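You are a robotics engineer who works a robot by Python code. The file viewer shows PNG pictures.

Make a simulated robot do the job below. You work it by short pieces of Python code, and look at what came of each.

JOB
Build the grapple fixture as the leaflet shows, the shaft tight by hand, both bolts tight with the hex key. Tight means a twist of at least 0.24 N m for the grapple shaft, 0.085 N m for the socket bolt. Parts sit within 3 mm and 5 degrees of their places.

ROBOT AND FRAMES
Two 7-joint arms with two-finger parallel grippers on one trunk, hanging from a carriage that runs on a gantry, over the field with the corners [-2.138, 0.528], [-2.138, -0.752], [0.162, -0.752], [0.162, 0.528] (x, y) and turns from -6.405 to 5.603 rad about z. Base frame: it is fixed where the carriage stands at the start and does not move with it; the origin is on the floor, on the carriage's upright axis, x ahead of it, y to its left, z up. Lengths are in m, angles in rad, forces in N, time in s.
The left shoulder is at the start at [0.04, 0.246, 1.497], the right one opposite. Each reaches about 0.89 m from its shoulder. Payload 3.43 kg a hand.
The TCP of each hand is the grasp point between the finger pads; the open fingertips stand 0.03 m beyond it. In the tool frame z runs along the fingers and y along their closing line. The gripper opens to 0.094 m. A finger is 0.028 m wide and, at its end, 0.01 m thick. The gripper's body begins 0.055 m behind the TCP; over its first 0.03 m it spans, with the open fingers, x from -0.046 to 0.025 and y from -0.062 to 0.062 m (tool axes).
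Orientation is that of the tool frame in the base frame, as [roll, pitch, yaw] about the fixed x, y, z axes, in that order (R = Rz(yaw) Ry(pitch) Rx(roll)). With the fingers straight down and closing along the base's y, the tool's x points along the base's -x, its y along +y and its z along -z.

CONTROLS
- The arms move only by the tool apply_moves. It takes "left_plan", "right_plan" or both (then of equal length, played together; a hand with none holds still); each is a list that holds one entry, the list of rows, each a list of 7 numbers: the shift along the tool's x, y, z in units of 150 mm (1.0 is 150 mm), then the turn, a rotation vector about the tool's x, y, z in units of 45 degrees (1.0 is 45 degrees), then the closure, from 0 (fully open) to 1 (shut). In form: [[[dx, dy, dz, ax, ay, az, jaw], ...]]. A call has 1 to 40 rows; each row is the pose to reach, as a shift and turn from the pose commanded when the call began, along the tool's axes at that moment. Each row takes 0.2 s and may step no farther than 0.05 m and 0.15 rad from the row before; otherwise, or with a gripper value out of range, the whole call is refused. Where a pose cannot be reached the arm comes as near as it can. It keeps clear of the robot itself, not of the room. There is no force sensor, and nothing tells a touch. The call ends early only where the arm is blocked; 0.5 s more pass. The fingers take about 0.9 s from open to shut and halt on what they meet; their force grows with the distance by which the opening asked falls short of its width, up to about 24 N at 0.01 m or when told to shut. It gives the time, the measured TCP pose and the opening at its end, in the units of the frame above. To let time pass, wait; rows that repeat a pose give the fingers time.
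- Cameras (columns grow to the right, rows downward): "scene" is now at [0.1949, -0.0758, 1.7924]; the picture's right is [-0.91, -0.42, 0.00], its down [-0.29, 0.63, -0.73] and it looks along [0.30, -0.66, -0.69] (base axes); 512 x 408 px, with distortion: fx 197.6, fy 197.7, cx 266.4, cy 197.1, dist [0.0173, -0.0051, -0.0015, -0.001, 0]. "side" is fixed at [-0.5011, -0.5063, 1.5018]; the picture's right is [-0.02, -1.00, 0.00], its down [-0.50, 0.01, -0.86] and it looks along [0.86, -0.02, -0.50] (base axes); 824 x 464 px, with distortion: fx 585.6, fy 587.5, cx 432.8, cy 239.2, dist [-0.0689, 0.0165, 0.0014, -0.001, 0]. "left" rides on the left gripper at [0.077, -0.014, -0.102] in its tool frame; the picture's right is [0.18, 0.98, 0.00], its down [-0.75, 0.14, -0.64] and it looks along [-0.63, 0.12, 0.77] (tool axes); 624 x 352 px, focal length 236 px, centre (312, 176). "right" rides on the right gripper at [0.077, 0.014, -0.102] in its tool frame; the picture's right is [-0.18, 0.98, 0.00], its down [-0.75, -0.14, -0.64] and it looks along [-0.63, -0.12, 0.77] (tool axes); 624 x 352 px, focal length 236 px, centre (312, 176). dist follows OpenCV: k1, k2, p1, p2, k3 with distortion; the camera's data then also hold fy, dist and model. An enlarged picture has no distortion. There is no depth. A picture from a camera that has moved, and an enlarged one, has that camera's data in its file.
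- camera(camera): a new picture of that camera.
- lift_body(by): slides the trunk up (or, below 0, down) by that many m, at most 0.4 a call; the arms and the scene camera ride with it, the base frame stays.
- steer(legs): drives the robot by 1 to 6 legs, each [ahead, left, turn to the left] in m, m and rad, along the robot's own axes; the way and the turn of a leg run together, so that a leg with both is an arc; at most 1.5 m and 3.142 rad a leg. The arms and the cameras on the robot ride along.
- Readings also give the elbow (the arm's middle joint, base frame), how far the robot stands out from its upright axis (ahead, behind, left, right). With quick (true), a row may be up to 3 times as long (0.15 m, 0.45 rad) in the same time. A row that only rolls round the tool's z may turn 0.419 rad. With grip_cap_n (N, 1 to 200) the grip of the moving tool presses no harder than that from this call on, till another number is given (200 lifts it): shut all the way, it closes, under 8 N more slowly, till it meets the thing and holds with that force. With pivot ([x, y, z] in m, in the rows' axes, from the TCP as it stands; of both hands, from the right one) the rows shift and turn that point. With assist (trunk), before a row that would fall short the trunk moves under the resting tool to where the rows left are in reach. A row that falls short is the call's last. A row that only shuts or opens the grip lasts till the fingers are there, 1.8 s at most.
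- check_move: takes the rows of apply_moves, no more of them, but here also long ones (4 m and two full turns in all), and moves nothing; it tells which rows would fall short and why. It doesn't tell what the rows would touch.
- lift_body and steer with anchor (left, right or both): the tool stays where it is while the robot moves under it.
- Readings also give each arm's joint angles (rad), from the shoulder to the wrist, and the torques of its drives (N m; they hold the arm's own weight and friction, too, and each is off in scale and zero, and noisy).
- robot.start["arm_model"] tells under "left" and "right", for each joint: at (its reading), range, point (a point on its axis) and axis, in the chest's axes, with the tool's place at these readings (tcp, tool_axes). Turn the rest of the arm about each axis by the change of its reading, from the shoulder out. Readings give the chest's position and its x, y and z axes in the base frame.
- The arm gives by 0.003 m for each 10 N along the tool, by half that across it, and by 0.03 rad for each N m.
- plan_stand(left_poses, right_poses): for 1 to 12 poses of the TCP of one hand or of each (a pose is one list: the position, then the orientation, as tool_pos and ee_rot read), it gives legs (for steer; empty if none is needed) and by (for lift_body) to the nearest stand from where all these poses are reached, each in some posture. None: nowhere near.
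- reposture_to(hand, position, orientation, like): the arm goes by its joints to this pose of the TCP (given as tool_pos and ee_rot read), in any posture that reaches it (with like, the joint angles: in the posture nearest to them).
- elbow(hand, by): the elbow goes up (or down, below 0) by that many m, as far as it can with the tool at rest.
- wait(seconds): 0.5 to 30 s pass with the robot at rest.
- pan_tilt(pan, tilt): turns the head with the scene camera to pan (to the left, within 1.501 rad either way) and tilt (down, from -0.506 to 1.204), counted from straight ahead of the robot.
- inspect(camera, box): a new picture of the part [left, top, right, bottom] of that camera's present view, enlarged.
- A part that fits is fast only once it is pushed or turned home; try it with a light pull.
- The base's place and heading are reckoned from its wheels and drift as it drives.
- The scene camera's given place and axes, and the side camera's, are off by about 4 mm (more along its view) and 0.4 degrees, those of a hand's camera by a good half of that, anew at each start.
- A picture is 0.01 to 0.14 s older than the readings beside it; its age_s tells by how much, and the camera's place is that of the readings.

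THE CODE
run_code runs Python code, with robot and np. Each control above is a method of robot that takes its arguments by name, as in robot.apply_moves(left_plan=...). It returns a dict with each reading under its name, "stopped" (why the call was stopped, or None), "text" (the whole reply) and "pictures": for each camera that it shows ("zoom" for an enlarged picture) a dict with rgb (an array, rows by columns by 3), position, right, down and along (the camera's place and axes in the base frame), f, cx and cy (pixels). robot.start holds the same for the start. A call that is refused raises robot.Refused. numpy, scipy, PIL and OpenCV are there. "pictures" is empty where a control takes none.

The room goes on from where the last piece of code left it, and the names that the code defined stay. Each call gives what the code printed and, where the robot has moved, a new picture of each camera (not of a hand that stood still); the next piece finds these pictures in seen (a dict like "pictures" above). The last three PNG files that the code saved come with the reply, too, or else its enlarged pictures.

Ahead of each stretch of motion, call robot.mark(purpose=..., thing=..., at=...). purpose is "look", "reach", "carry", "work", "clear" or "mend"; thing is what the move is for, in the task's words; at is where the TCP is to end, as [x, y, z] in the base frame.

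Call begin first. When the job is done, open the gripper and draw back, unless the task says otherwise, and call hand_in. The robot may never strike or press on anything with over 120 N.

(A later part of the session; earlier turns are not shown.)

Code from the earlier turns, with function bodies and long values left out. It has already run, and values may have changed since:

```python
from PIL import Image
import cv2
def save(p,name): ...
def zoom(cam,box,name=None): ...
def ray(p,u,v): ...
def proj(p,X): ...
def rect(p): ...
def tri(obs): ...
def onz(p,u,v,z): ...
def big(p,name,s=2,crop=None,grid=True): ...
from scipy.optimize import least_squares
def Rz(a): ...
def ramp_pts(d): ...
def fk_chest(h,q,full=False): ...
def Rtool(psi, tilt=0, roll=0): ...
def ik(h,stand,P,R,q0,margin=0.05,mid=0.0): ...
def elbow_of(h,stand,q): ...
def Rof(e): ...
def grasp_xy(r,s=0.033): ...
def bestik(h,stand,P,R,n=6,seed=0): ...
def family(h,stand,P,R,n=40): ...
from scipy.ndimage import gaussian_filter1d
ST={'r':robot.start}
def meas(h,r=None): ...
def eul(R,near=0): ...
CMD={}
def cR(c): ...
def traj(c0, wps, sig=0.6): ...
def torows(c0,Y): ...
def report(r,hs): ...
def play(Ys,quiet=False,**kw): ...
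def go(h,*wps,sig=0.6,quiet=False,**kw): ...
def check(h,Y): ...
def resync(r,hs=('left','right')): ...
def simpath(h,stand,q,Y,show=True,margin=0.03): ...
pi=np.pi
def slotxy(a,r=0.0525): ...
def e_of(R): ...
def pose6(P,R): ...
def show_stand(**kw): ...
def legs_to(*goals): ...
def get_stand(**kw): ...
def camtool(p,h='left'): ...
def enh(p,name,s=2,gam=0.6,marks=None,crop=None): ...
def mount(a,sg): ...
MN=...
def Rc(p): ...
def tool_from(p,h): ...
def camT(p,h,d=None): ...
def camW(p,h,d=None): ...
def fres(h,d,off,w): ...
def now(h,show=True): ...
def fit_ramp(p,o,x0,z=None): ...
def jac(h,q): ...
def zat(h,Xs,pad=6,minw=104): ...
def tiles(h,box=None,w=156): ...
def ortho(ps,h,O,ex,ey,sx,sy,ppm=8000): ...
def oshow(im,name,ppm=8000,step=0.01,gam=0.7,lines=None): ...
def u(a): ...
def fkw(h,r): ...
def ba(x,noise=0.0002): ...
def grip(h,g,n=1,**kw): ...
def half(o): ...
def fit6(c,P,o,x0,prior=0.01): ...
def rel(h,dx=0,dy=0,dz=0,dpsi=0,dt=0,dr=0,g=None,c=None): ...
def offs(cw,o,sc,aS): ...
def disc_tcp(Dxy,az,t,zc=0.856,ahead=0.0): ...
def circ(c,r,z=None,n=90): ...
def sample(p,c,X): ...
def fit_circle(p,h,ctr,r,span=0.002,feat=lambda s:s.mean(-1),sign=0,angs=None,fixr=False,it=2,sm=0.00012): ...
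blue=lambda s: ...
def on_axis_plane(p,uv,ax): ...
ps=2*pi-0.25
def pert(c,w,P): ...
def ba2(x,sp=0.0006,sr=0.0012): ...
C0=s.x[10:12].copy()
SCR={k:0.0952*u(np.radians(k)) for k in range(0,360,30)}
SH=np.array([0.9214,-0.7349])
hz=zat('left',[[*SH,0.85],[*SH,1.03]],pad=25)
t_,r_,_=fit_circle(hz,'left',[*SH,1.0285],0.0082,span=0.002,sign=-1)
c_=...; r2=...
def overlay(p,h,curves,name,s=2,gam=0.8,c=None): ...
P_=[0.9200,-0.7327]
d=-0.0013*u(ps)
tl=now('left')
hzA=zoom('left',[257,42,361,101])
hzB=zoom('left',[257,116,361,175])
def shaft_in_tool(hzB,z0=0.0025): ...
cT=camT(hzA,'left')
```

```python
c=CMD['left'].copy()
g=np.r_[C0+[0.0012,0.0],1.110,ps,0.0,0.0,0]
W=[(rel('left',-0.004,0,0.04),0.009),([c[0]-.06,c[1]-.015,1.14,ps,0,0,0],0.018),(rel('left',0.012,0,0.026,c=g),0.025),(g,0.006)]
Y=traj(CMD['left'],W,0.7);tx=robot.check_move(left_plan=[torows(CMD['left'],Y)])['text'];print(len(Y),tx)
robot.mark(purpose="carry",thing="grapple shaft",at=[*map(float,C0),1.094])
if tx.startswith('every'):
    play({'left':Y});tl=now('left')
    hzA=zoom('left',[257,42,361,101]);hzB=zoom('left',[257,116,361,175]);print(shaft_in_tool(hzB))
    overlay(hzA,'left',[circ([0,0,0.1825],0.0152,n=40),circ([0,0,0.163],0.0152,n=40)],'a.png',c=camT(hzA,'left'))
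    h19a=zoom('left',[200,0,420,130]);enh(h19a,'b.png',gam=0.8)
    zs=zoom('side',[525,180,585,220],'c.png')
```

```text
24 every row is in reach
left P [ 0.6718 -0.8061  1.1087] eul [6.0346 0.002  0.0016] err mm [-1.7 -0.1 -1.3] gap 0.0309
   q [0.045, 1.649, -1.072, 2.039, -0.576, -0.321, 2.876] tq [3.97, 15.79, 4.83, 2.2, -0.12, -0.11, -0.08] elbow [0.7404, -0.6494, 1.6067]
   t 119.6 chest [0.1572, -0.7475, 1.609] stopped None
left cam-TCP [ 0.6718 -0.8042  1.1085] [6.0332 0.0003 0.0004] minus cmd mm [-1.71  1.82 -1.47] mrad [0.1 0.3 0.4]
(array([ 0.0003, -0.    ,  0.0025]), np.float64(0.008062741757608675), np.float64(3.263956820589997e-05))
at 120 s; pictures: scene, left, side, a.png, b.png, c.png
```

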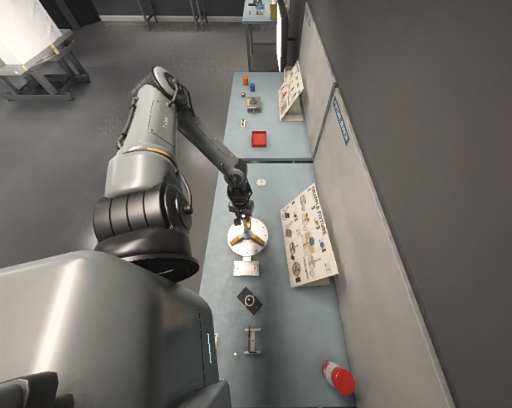

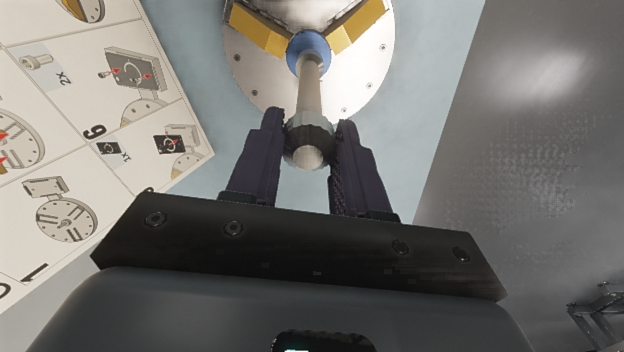

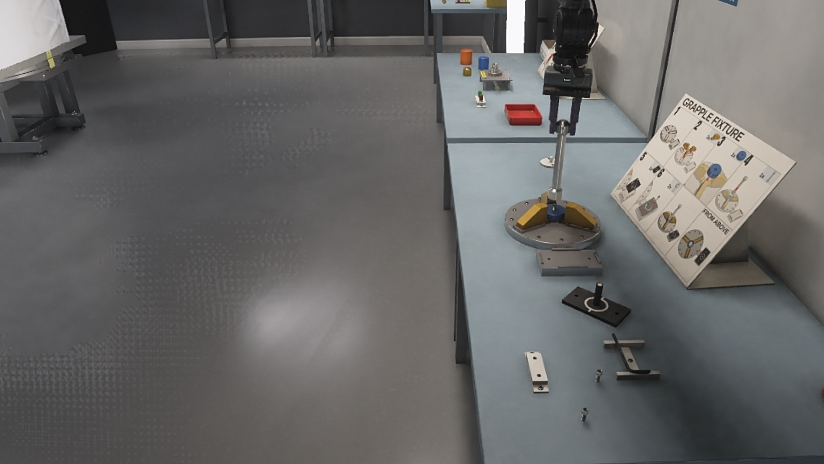

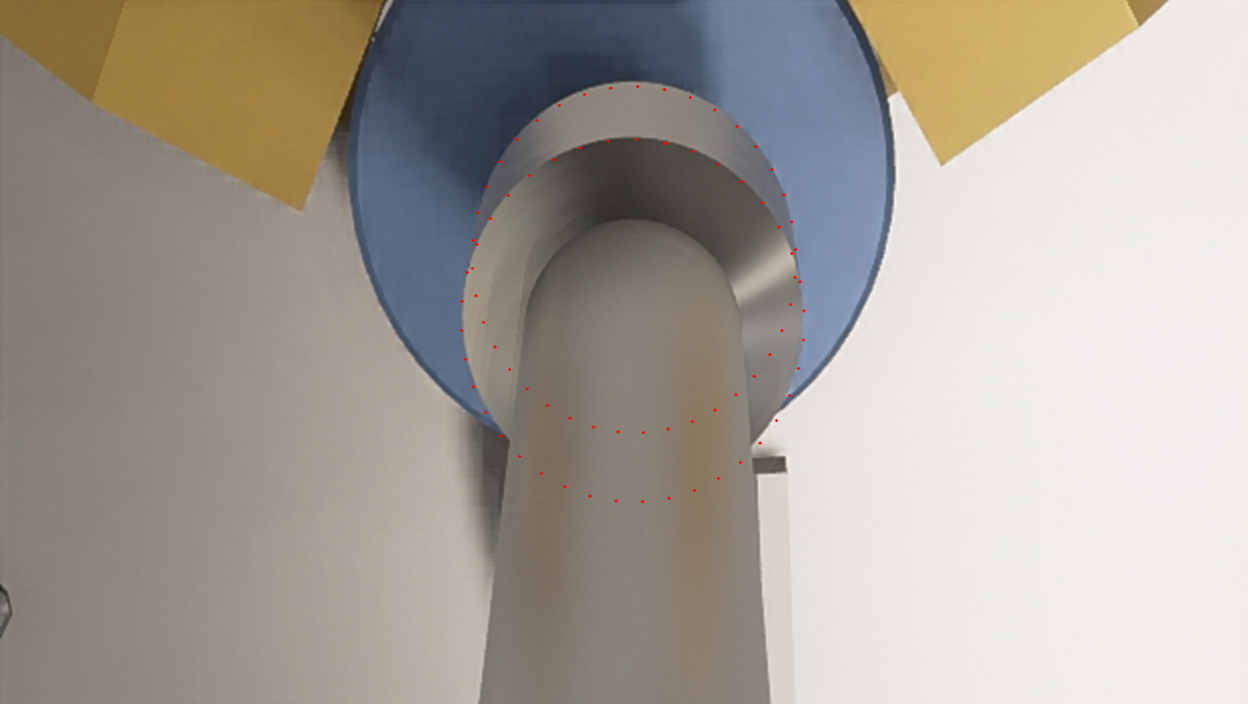

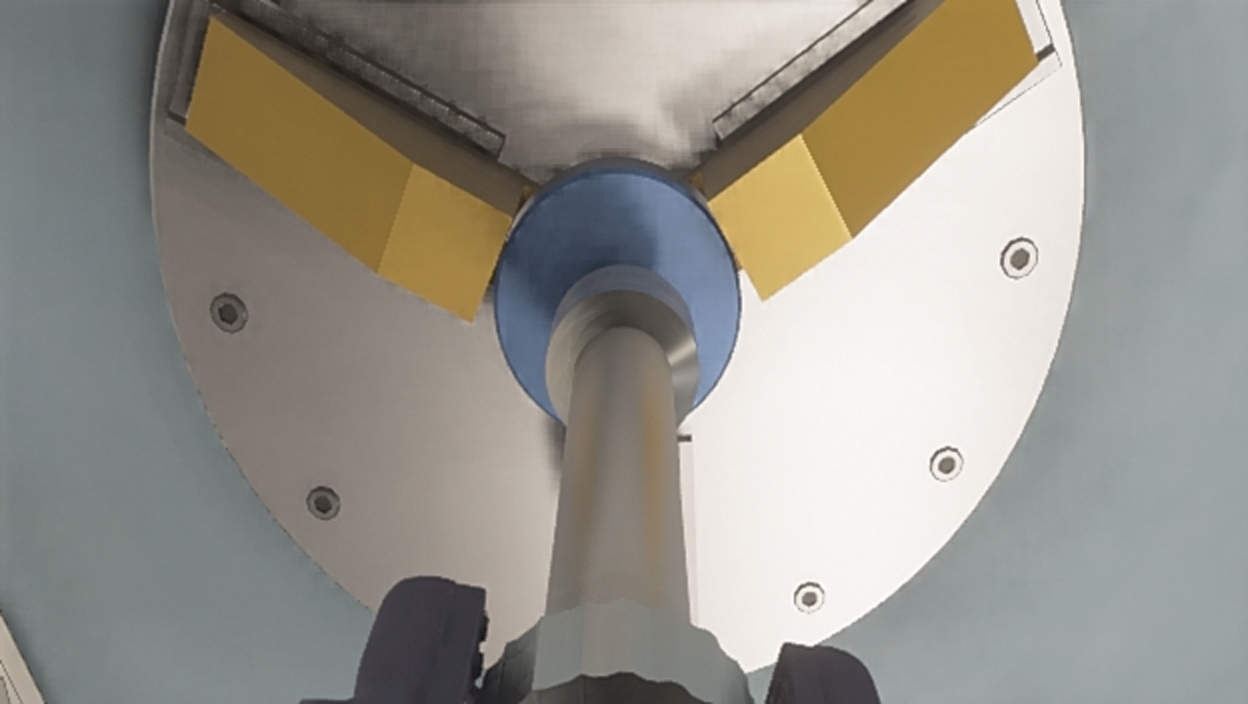

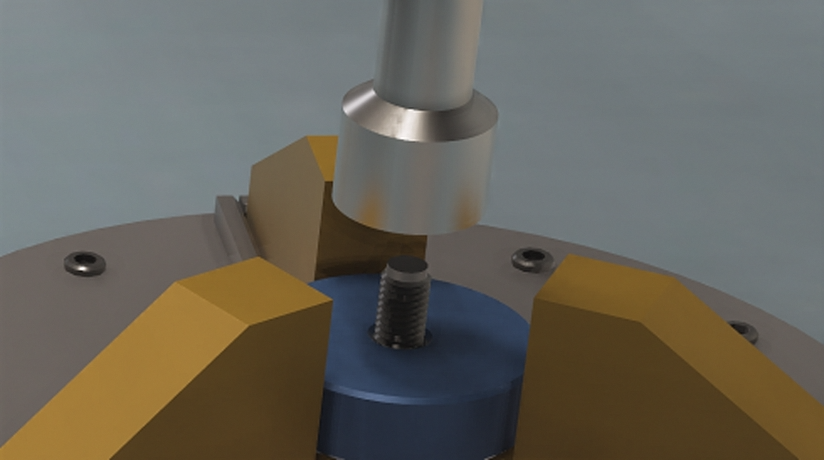

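```python
s19=half({270:(228,313),300:(322,503),90:(1020,259),60:(947,465),30:(809,598)})
b,e=fit6(camW(h19a,'left'),SCR,s19,[*C0,.872,0],0.002);print(b,e)
foot=tl[:3]+cR(tl)@[0.0004,0,0.1825];print('foot',foot,'rel',(foot-b[:3])*1000)
hz=zat('left',circ([*b[:2],0.895],0.03))
print(fit_circle(hz,'left',[*b[:2],b[2]+0.0225],0.028,span=0.0015,feat=blue,sign=-1,angs=ps+pi+np.r_[np.linspace(-2.5,-1.3,30),np.linspace(1.3,2.5,30),np.linspace(-.5,.5,20)],fixr=True))
axs=np.array([0.6665,-0.8008])
for n,uv in dict(studL=(376,305),studR=(430,308),studtop=(407,265),colL=(332,195),colR=(490,203)).items(): print(n,np.array(on_axis_plane(zs,uv,axs))*1000)
```

```text
[ 0.6722 -0.8054  0.8717 -0.0009  0.      0.0001] 0.1501292531050717
foot [ 0.6715 -0.8041  0.926 ] rel [-0.7109  1.3761 54.3057]
(array([ 0.6723, -0.8057,  0.8942]), 0.028, np.float64(4.054996145146962e-05))
studL [ 5.0651 51.865 ]
studR [-5.3471 52.4161]
studtop [ 0.0252 61.2482]
colL [15.8733 74.728 ]
colR [-14.3097  76.3731]
at 120 s; pictures: 332_zoom.png
```

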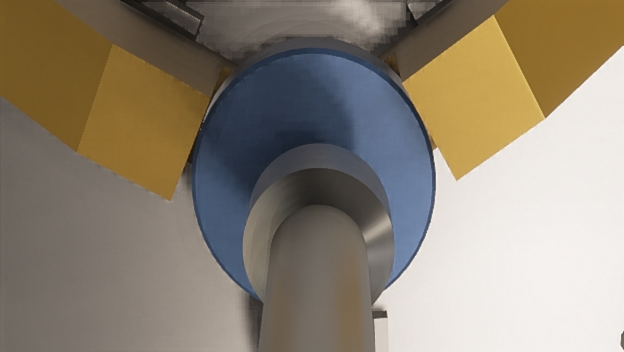

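```python
def foot_rel(show=True):
    tl=now('left',False);hz=zat('left',circ([*C0,0.895],0.03))
    ctr,r_,e=fit_circle(hz,'left',[*C0,0.8942],0.028,span=0.0035,feat=blue,sign=-1,angs=tl[3]+pi+np.r_[np.linspace(-2.4,-1.3,30),np.linspace(1.3,2.4,30)],it=3)
    foot=tl[:3]+cR(tl)@[0.0004,0,0.1825]
    if show: print('foot',foot,'minus disc mm',((foot-ctr)*1000).round(2),'disc r',round(r_*1000,2),'tilt',tl[4:].round(4))
    return foot-ctr
foot_rel()
go('left',(rel('left',0.0007,-0.0012,-0.0115),0.002))
foot_rel()
zs=zoom('side',[525,180,585,220],'c.png')
```

```text
foot [ 0.6715 -0.8041  0.926 ] minus disc mm [-0.79  1.62 31.83] disc r 28.0 tilt [0.0003 0.0004]
left P [ 0.6707 -0.8063  1.0986] eul [6.0346 0.002  0.0016] err mm [-3.5  0.9  0.1] gap 0.0309
   q [0.044, 1.618, -1.072, 2.011, -0.576, -0.33, 2.862] tq [4.67, 16.6, 4.7, 2.29, -0.02, -0.04, 0.02] elbow [0.7389, -0.6524, 1.5979]
   t 121.2 chest [0.1572, -0.7475, 1.609] stopped None
foot [ 0.6711 -0.806   0.9149] minus disc mm [-1.35  0.45 20.68] disc r 27.9 tilt [-0.0003  0.0002]
at 121 s; pictures: scene, left, side, c.png
```

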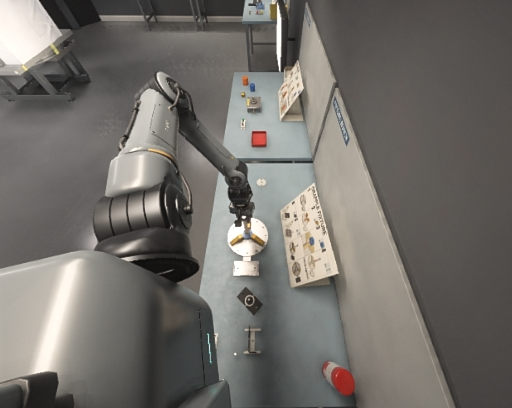

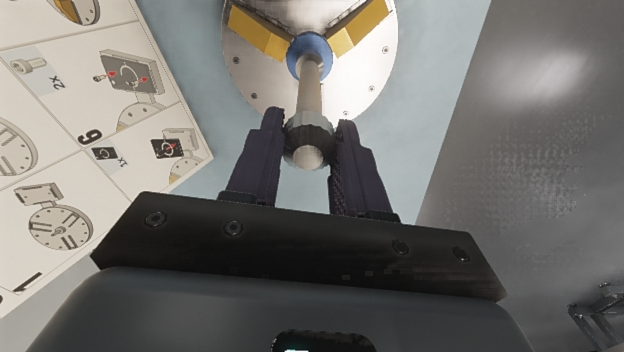

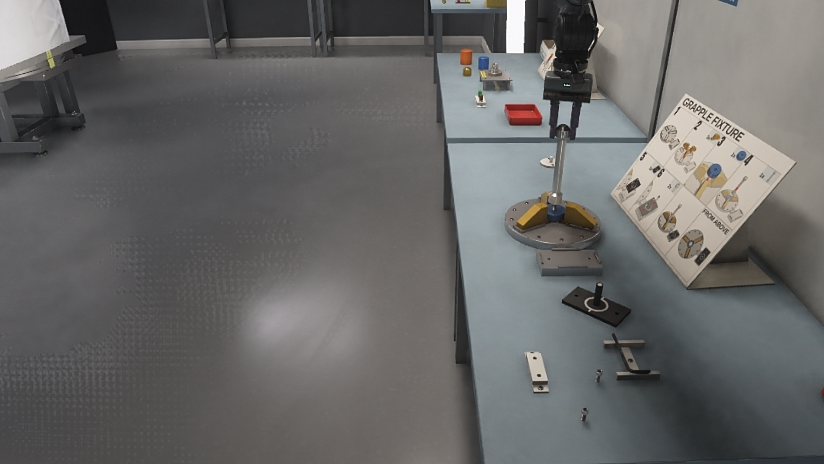

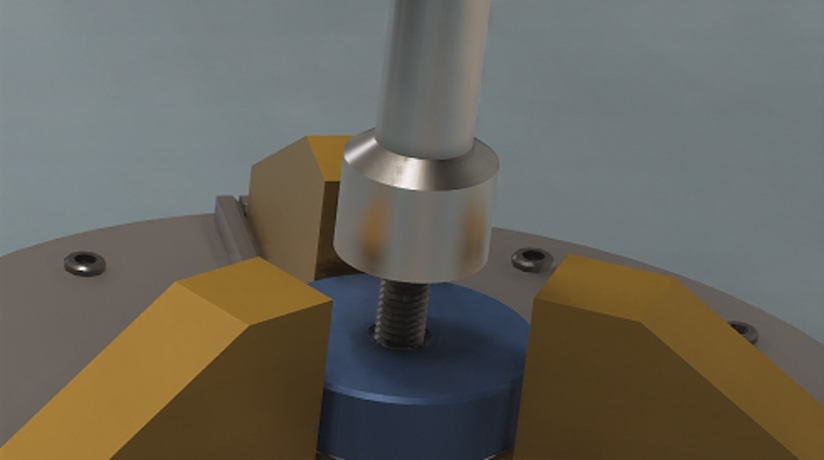

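```python
go('left',(rel('left',0.0014,-0.0002,-0.001),0.0012),(rel('left',0.0014,-0.0002,-0.0055),0.0012))
foot_rel()
hzB=zoom('left',[257,116,361,175]);print(shaft_in_tool(hzB))
hzA=zoom('left',[257,42,361,101])
overlay(hzA,'left',[circ([0,0,0.1825],0.0152,n=40),circ([0,0,0.163],0.0152,n=40)],'a.png',c=camT(hzA,'left'))
zs=zoom('side',[525,180,585,220],'c.png')
```

```text
left P [ 0.673  -0.8057  1.0918] eul [6.0346 0.002  0.0016] err mm [-2.6  1.7 -1.2] gap 0.0309
   q [0.04, 1.602, -1.073, 1.99, -0.572, -0.33, 2.852] tq [4.09, 16.41, 5.35, 2.59, 0.09, -0.14, 0.06] elbow [0.7368, -0.6509, 1.5917]
   t 123.1 chest [0.1571, -0.7475, 1.609] stopped None
foot [ 0.6727 -0.8057  0.9081] minus disc mm [ 0.37  0.39 13.93] disc r 27.86 tilt [0.0001 0.0017]
(array([ 0.0003, -0.    ,  0.0025]), np.float64(0.00806076717549964), np.float64(3.164512775891484e-05))
at 123 s; pictures: scene, left, side, a.png, c.png
```

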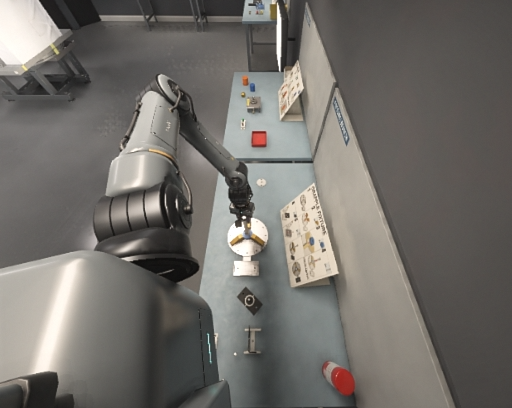

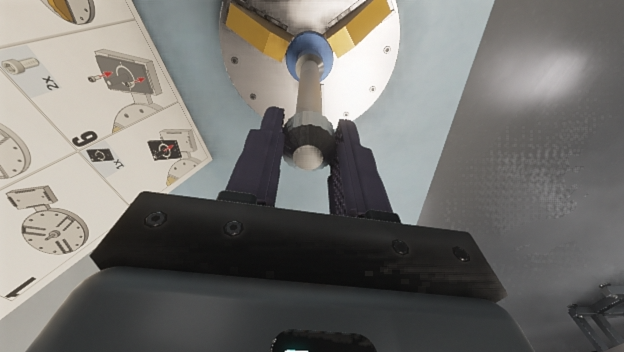

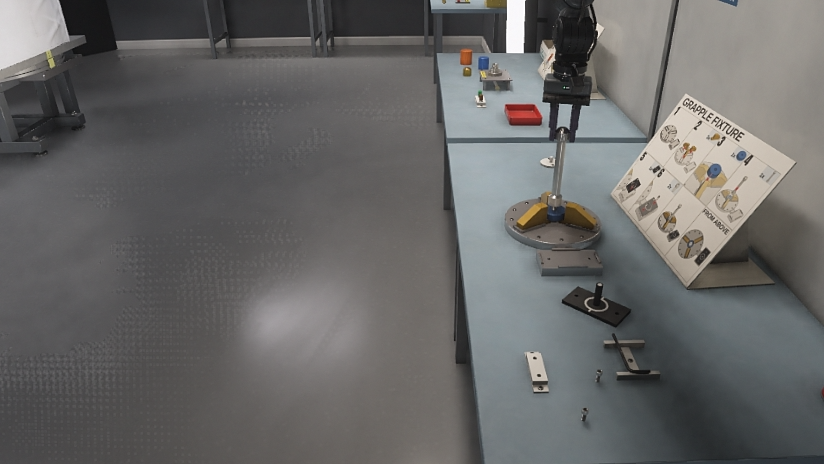

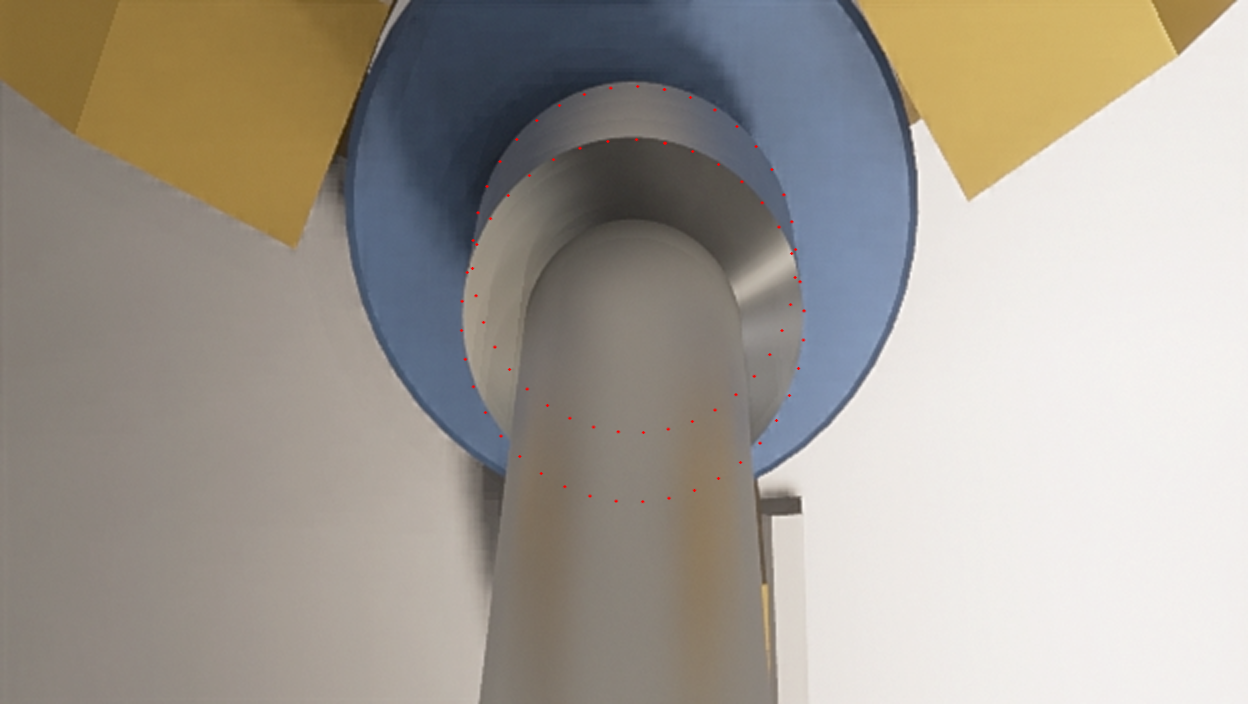

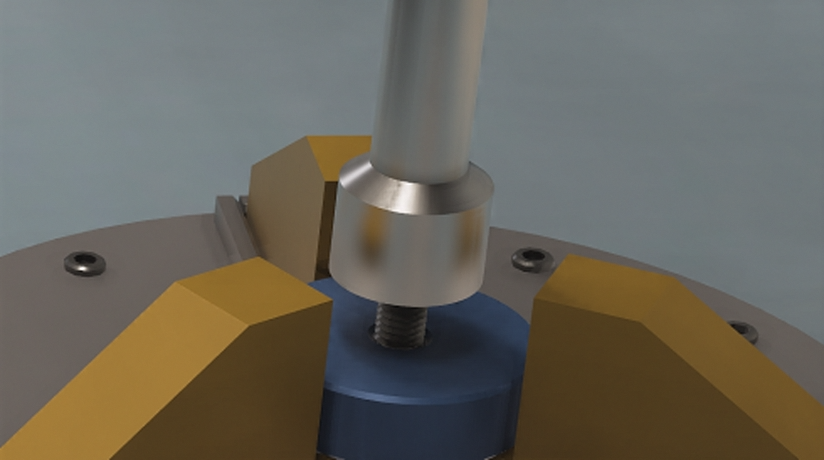

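```python
def foot_px(zs):
    im=zs['rgb'].astype(float);f=gaussian_filter1d(im[...,2]-im[...,0],1.2,axis=0,order=1)
    cols=np.r_[345:368,436:470];rows=np.array([240+np.argmax(f[240:385,c]) for c in cols])
    A=np.c_[np.ones(len(cols)),cols-408,(cols-408)**2]
    s=least_squares(lambda x:A@x-rows,[np.median(rows)+6,0,-.005],loss='cauchy');return s.x[0]
print(foot_px(zs))
go('left',(rel('left',-0.0002,-0.0002,-0.003),0.0012))
foot_rel();zs=zoom('side',[525,180,585,220],'c.png');print(foot_px(zs))
hzB=zoom('left',[257,116,361,175]);print(shaft_in_tool(hzB))
```

```text
306.99080095576204
left P [ 0.673  -0.8067  1.0911] eul [6.0346 0.002  0.0016] err mm [-2.4  0.9  1.1] gap 0.0309
   q [0.04, 1.599, -1.073, 1.984, -0.571, -0.328, 2.848] tq [4.07, 16.12, 5.04, 1.89, -0.03, 0.08, 0.01] elbow [0.7384, -0.6515, 1.5909]
   t 124.3 chest [0.1572, -0.7475, 1.609] stopped None
foot [ 0.6736 -0.8062  0.9092] minus disc mm [ 0.08  0.5  15.  ] disc r 28.07 tilt [0.001  0.0013]
312.9944530772638
(array([ 0.0003, -0.    ,  0.0025]), np.float64(0.008058261704121073), np.float64(2.8450115813861282e-05))
at 124 s; pictures: scene, side, c.png
```

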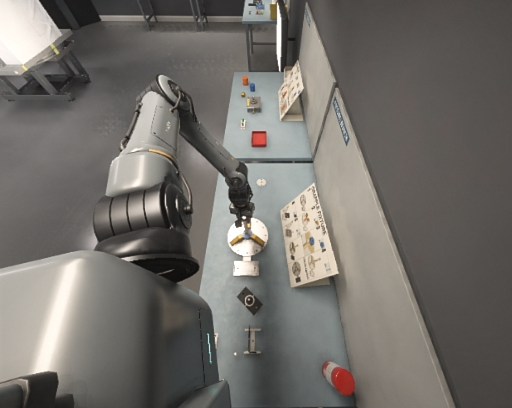

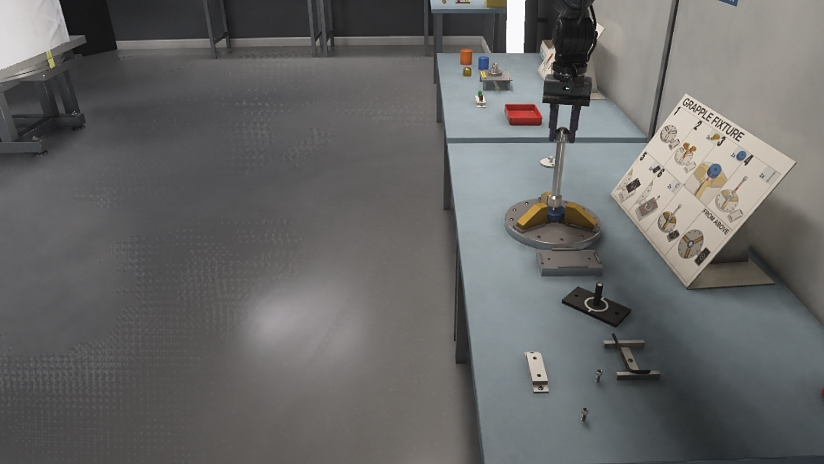

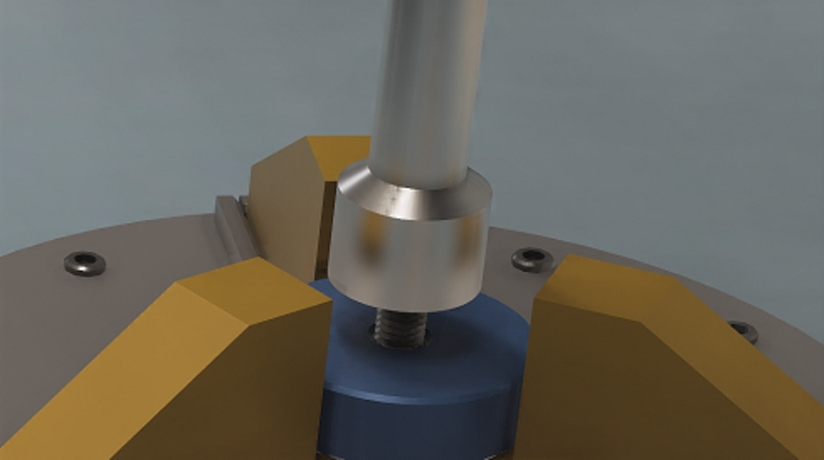

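```python
def roll_rows(h,dpsi,step=0.41,g=None):
    g=CMD[h][6] if g is None else g
    n=int(np.ceil(abs(dpsi)/step))+1;w=np.ones(n);w[0]=w[-1]=0.5
    if n<=2: w[:]=1
    a=np.cumsum(w)/w.sum()*(-dpsi)
    return [[0,0,0,0,0,float(x/(pi/4)),float(np.clip(1-g/0.094,0,1))] for x in a]
def roll(h,dpsi,step=0.41,quiet=False,**kw):
    r=robot.apply_moves(**{h+'_plan':[roll_rows(h,dpsi,step)]},**kw);ST['r']=r
    R=cR(CMD[h])@Rz(-dpsi);CMD[h][3:6]=eul(R,CMD[h][3]+dpsi)
    if not quiet or r['stopped']: report(r,[h])
    if r['stopped']: print(r['text'])
    return r
print(robot.check_move(left_plan=[roll_rows('left',-5.7,0.3)])['text'])
robot.mark(purpose="work",thing="grapple shaft",at=[*map(float,C0),1.078])
roll('left',-5.7,0.3)
foot_rel();zs=zoom('side',[525,180,585,220],'c.png');print(foot_px(zs))
hzB=zoom('left',[257,116,361,175]);print(shaft_in_tool(hzB))
hzA=zoom('left',[257,42,361,101])
overlay(hzA,'left',[circ([0,0,0.1825],0.0152,n=40),circ([0,0,0.163],0.0152,n=40)],'a.png',c=camT(hzA,'left'))
```

```text
every row is in reach
left P [ 0.6733 -0.8072  1.0893] eul [0.3356 0.003  0.0036] err mm [-2.1  0.4 -0.7] gap 0.0309
   q [-0.047, 1.592, -0.984, 1.979, -0.578, -0.332, -2.848] tq [3.52, 16.75, 4.49, 1.92, 0.13, 0.04, 0.07] elbow [0.7379, -0.6508, 1.587]
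   t 128.7 chest [0.1572, -0.7475, 1.609] stopped None
foot [ 0.6751 -0.8067  0.9078] minus disc mm [-0.03 -0.29 13.6 ] disc r 28.08 tilt [0.0032 0.0035]
324.5855985869022
(array([ 0.0003, -0.0001,  0.0025]), np.float64(0.00807880708443199), np.float64(1.9857228812002192e-05))
at 129 s; pictures: scene, left, side, c.png, a.png
```

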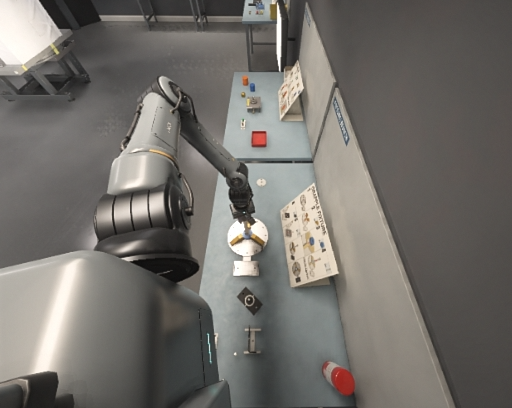

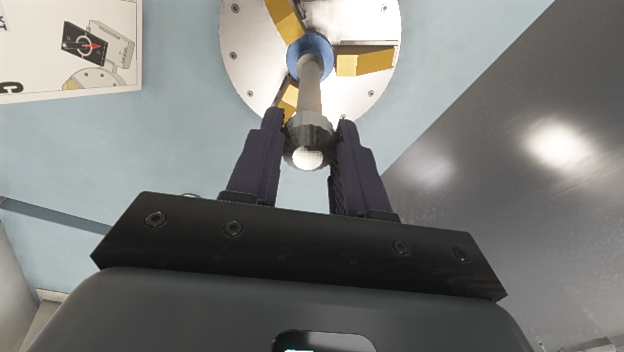

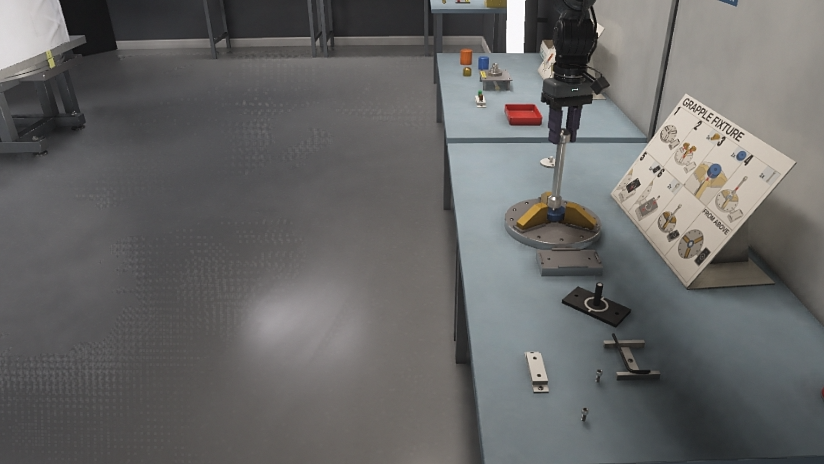

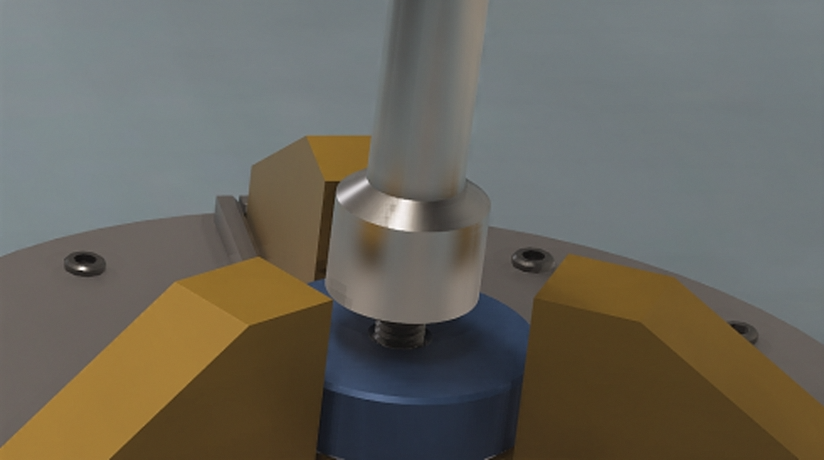

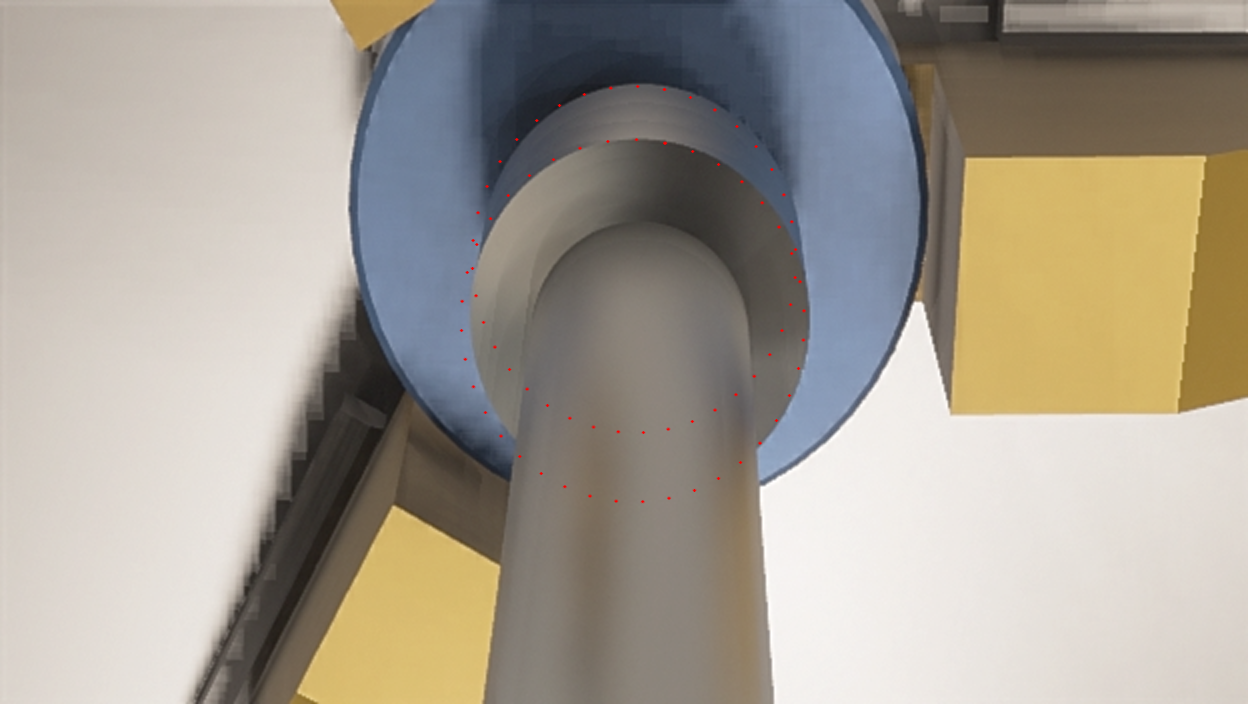

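```python
grip('left',0.05,quiet=True)
zs=zoom('side',[525,180,585,220]);print(foot_px(zs))
roll('left',5.7)
foot_rel();zs=zoom('side',[525,180,585,220],'c.png');print(foot_px(zs))
hzB=zoom('left',[257,116,361,175]);print(shaft_in_tool(hzB))
hzA=zoom('left',[257,42,361,101])
overlay(hzA,'left',[circ([0,0,0.1825],0.0152,n=40),circ([0,0,0.163],0.0152,n=40)],'a.png',c=camT(hzA,'left'))
```

```text
343.41824694767274
left P [ 0.6723 -0.8077  1.09  ] eul [6.0366 0.008  0.0036] err mm [-3.1 -0.1  0. ] gap 0.0504
   q [-0.03, 1.592, -1.004, 1.988, -0.574, -0.342, 2.857] tq [3.98, 15.9, 4.4, 2.44, 0.02, -0.11, 0.12] elbow [0.7379, -0.6508, 1.587]
   t 132.8 chest [0.1573, -0.7475, 1.609] stopped None
foot [ 0.6726 -0.8063  0.907 ] minus disc mm [-0.05 -0.44 12.82] disc r 28.0 tilt [0.0062 0.0023]
343.1168096594257
(array([0.0031, 0.0004, 0.0025]), np.float64(0.007654273986436418), np.float64(2.4031346805413693e-05))
at 133 s; pictures: scene, left, side, c.png, a.png
```

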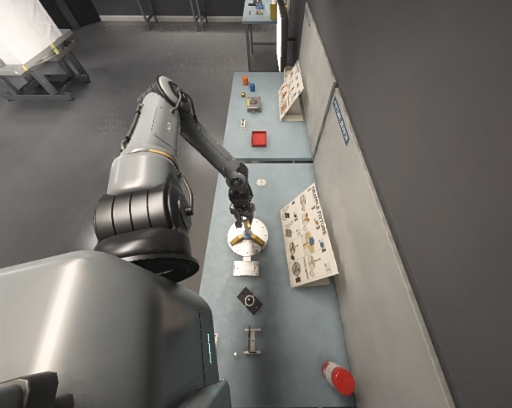

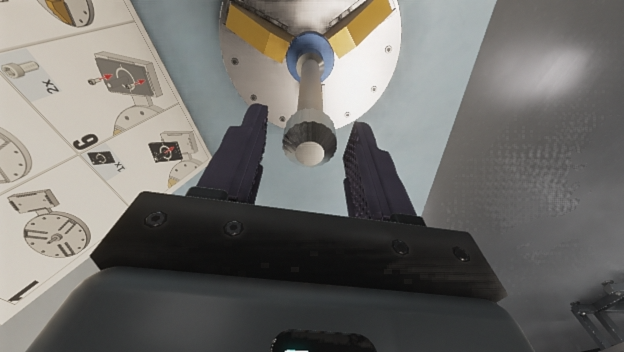

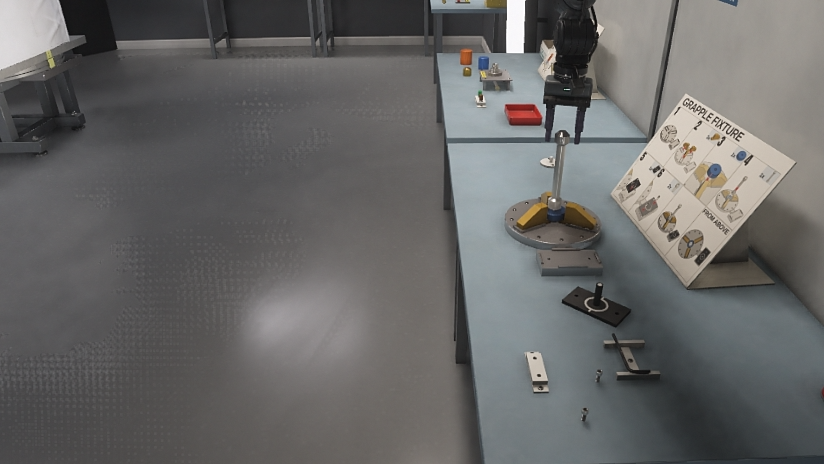

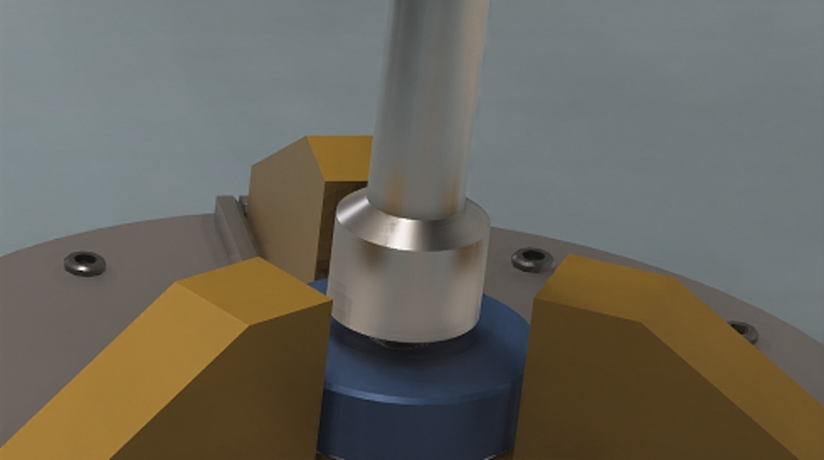

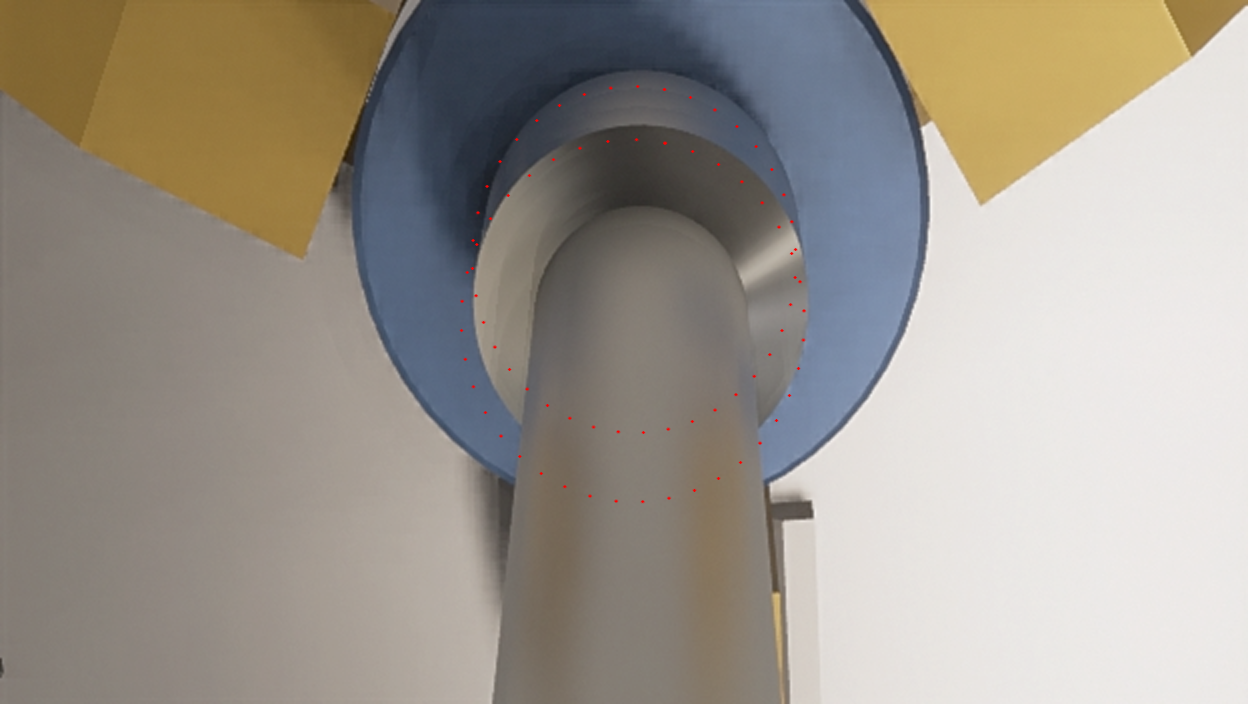

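```python
def shaft_top():
    hzB=zoom('left',[257,116,361,175]);z=0.004
    for _ in range(2):
        t_,r_,e=fit_circle(camT(hzB,'left'),None,[0,0,z],0.00806,span=0.004,sign=-1,it=4);z=(z+0.1007)*0.00806/r_-0.1007
    t_,r_,e=fit_circle(camT(hzB,'left'),None,[0,0,z],0.00806,span=0.003,sign=-1,it=3)
    print('top in tool mm',(t_*1000).round(2),round(r_*1000,3),round(e*1000,3));return t_
t_=shaft_top()
d=cR(CMD['left'])@[t_[0],t_[1],t_[2]-0.0025]
go('left',(rel('left',*d,g=0.04),0.002),quiet=True)
shaft_top()
grip('left',0.0,quiet=True)
shaft_top();zs=zoom('side',[525,180,585,220]);print(foot_px(zs))
go('left',(rel('left',dz=-0.0015),0.002))
zs=zoom('side',[525,180,585,220]);print(foot_px(zs))
roll('left',-5.7,0.35)
shaft_top();zs=zoom('side',[525,180,585,220],'c.png');print(foot_px(zs))
```

```text
top in tool mm [-0.84  1.11  8.21] 8.08 0.023
top in tool mm [ 0.2  -1.08  3.05] 8.061 0.016
top in tool mm [ 0.04 -0.03  2.97] 8.058 0.037
343.20658658753587
left P [ 0.6734 -0.8075  1.0849] eul [6.0356 0.005  0.0006] err mm [-3.1 -0.7  2.1] gap 0.0311
   q [-0.035, 1.581, -1.007, 1.97, -0.564, -0.337, 2.843] tq [2.9, 17.39, 3.35, 0.99, -0.47, -0.43, 0.03] elbow [0.7394, -0.6525, 1.5858]
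   t 136.0 chest [0.1572, -0.7477, 1.6091] stopped None
343.0169128037721
left P [ 0.6729 -0.8062  1.084 ] eul [ 0.3346  0.005  -0.0006] err mm [-3.6  0.6  1.2] gap 0.0311
   q [-0.075, 1.578, -0.967, 1.967, -0.565, -0.337, -2.857] tq [3.03, 15.25, 4.25, 1.17, -0.24, -0.18, 0.0] elbow [0.7363, -0.652, 1.5841]
   t 140.0 chest [0.1573, -0.7476, 1.609] stopped None
top in tool mm [ 0.4  -0.07  2.47] 8.06 0.019
349.36544452449436
at 140 s; pictures: scene, left, side, c.png
```

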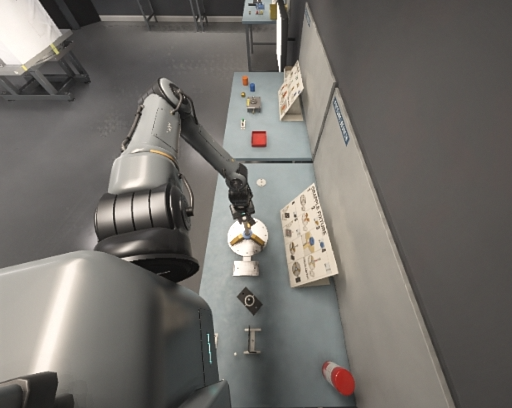

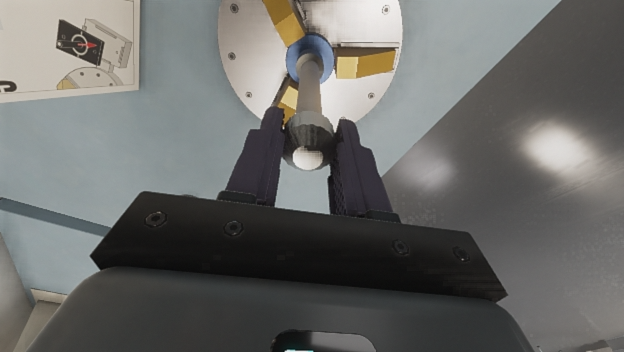

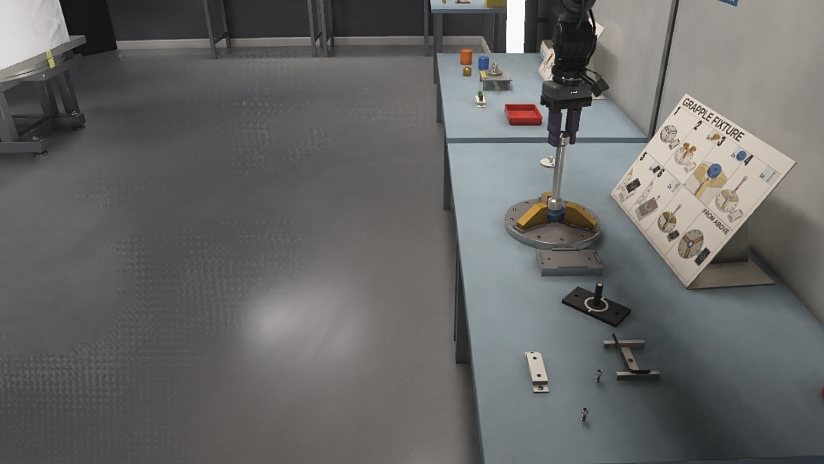

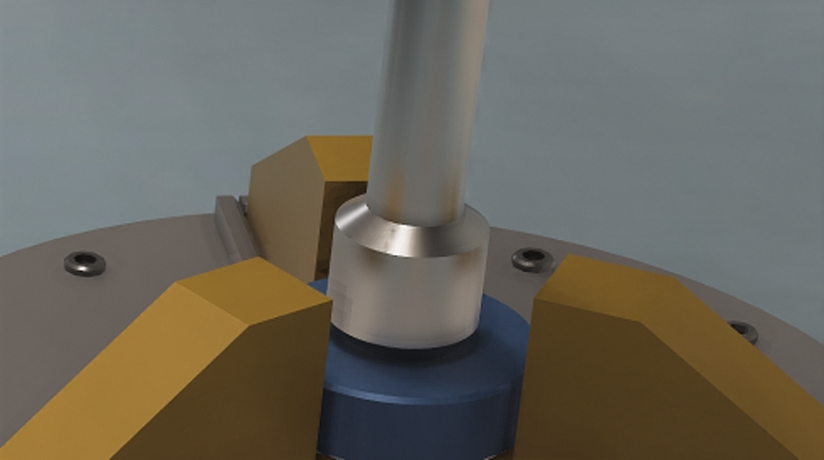

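```python
def shaft_cycle(d=-5.7,step=0.41,dz=-0.00136):
    grip('left',0.047,quiet=True)
    roll('left',-d,quiet=True)
    play({'left':np.array([rel('left',dz=dz),rel('left',dz=dz,g=0.0)])},quiet=True)
    r=roll('left',d,step)
    shaft_top();zs=zoom('side',[525,180,585,220],'c.png');print('foot px',foot_px(zs))
for i in range(2):
    shaft_cycle()
    if ST['r']['stopped']: break
```

```text
left P [ 0.6745 -0.806   1.0797] eul [ 0.3336  0.008  -0.0026] err mm [-2.   0.8 -1.7] gap 0.031
   q [-0.11, 1.571, -0.935, 1.957, -0.56, -0.337, -2.868] tq [4.55, 17.7, 5.75, 2.91, -0.16, 0.53, 0.14] elbow [0.7393, -0.6516, 1.5825]
   t 149.3 chest [0.1571, -0.7476, 1.6089] stopped None
top in tool mm [ 1.77 -0.1   0.73] 8.056 0.018
foot px 350.01381705927093
left P [ 0.6724 -0.806   1.0777] eul [0.3306 0.003  0.0006] err mm [-4.1  0.8 -2.4] gap 0.0311
   q [-0.126, 1.562, -0.916, 1.948, -0.564, -0.335, -2.873] tq [4.99, 17.82, 6.3, 1.66, -0.12, -0.26, -0.06] elbow [0.7361, -0.65, 1.5773]
   t 159.0 chest [0.1569, -0.7475, 1.609] stopped None
top in tool mm [ 0.86 -0.06 -0.48] 8.062 0.014
foot px 370.4497015939464
at 159 s; pictures: scene, left, side, c.png
```

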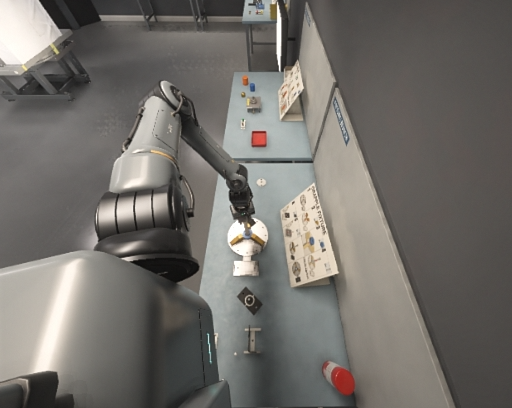

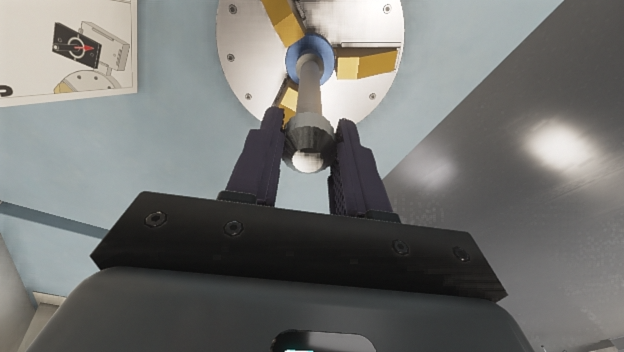

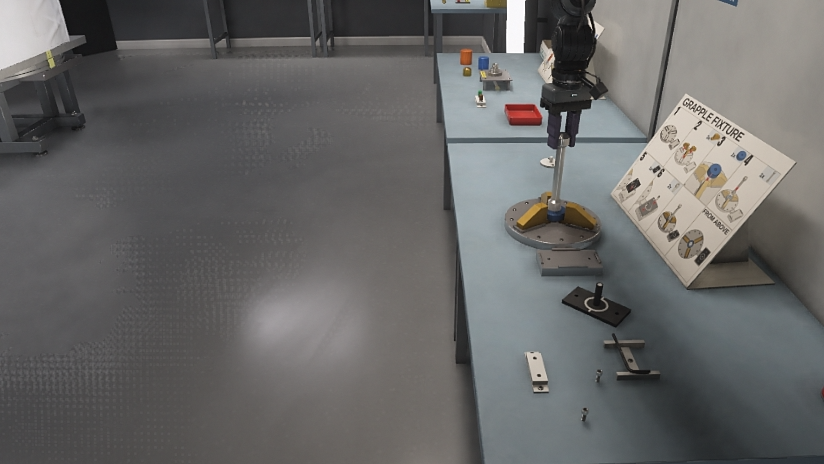

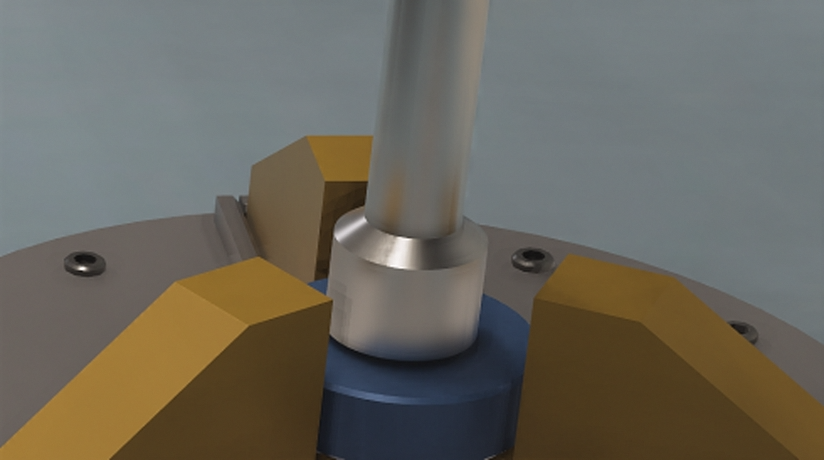

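```python
def collar_px(zs):
    im=zs['rgb'].astype(float).mean(-1);f=gaussian_filter1d(im,1.0,axis=0,order=1)
    cols=np.arange(420,445);return np.median([250+np.argmax(f[250:295,c]) for c in cols])
zs=zoom('side',[525,180,585,220]);print(collar_px(zs))
grip('left',0.047,quiet=True)
roll('left',5.7,quiet=True)
shaft_top()
grip('left',0.0,quiet=True,grip_cap_n=15)
hb0=zoom('left',[257,116,361,175])
roll('left',-5.7,0.35)
shaft_top();zs=zoom('side',[525,180,585,220],'c.png');print(collar_px(zs))
hb1=zoom('left',[257,116,361,175])
Image.fromarray(np.r_[hb0['rgb'],hb1['rgb']]).save('a.png')
```

```text
270.0
top in tool mm [ 0.78 -1.94  3.13] 8.06 0.02
left P [ 0.6722 -0.8064  1.0796] eul [ 0.3356 -0.001  -0.0026] err mm [-4.3  0.4 -0.5] gap 0.0309
   q [-0.15, 1.571, -0.895, 1.955, -0.555, -0.332, -2.869] tq [4.43, 16.32, 4.57, 1.81, -0.2, -0.37, -0.09] elbow [0.7383, -0.6529, 1.5842]
   t 168.4 chest [0.157, -0.7476, 1.6089] stopped None
top in tool mm [ 0.89 -0.14  2.55] 8.06 0.018
275.0
at 168 s; pictures: scene, side, c.png, a.png
```

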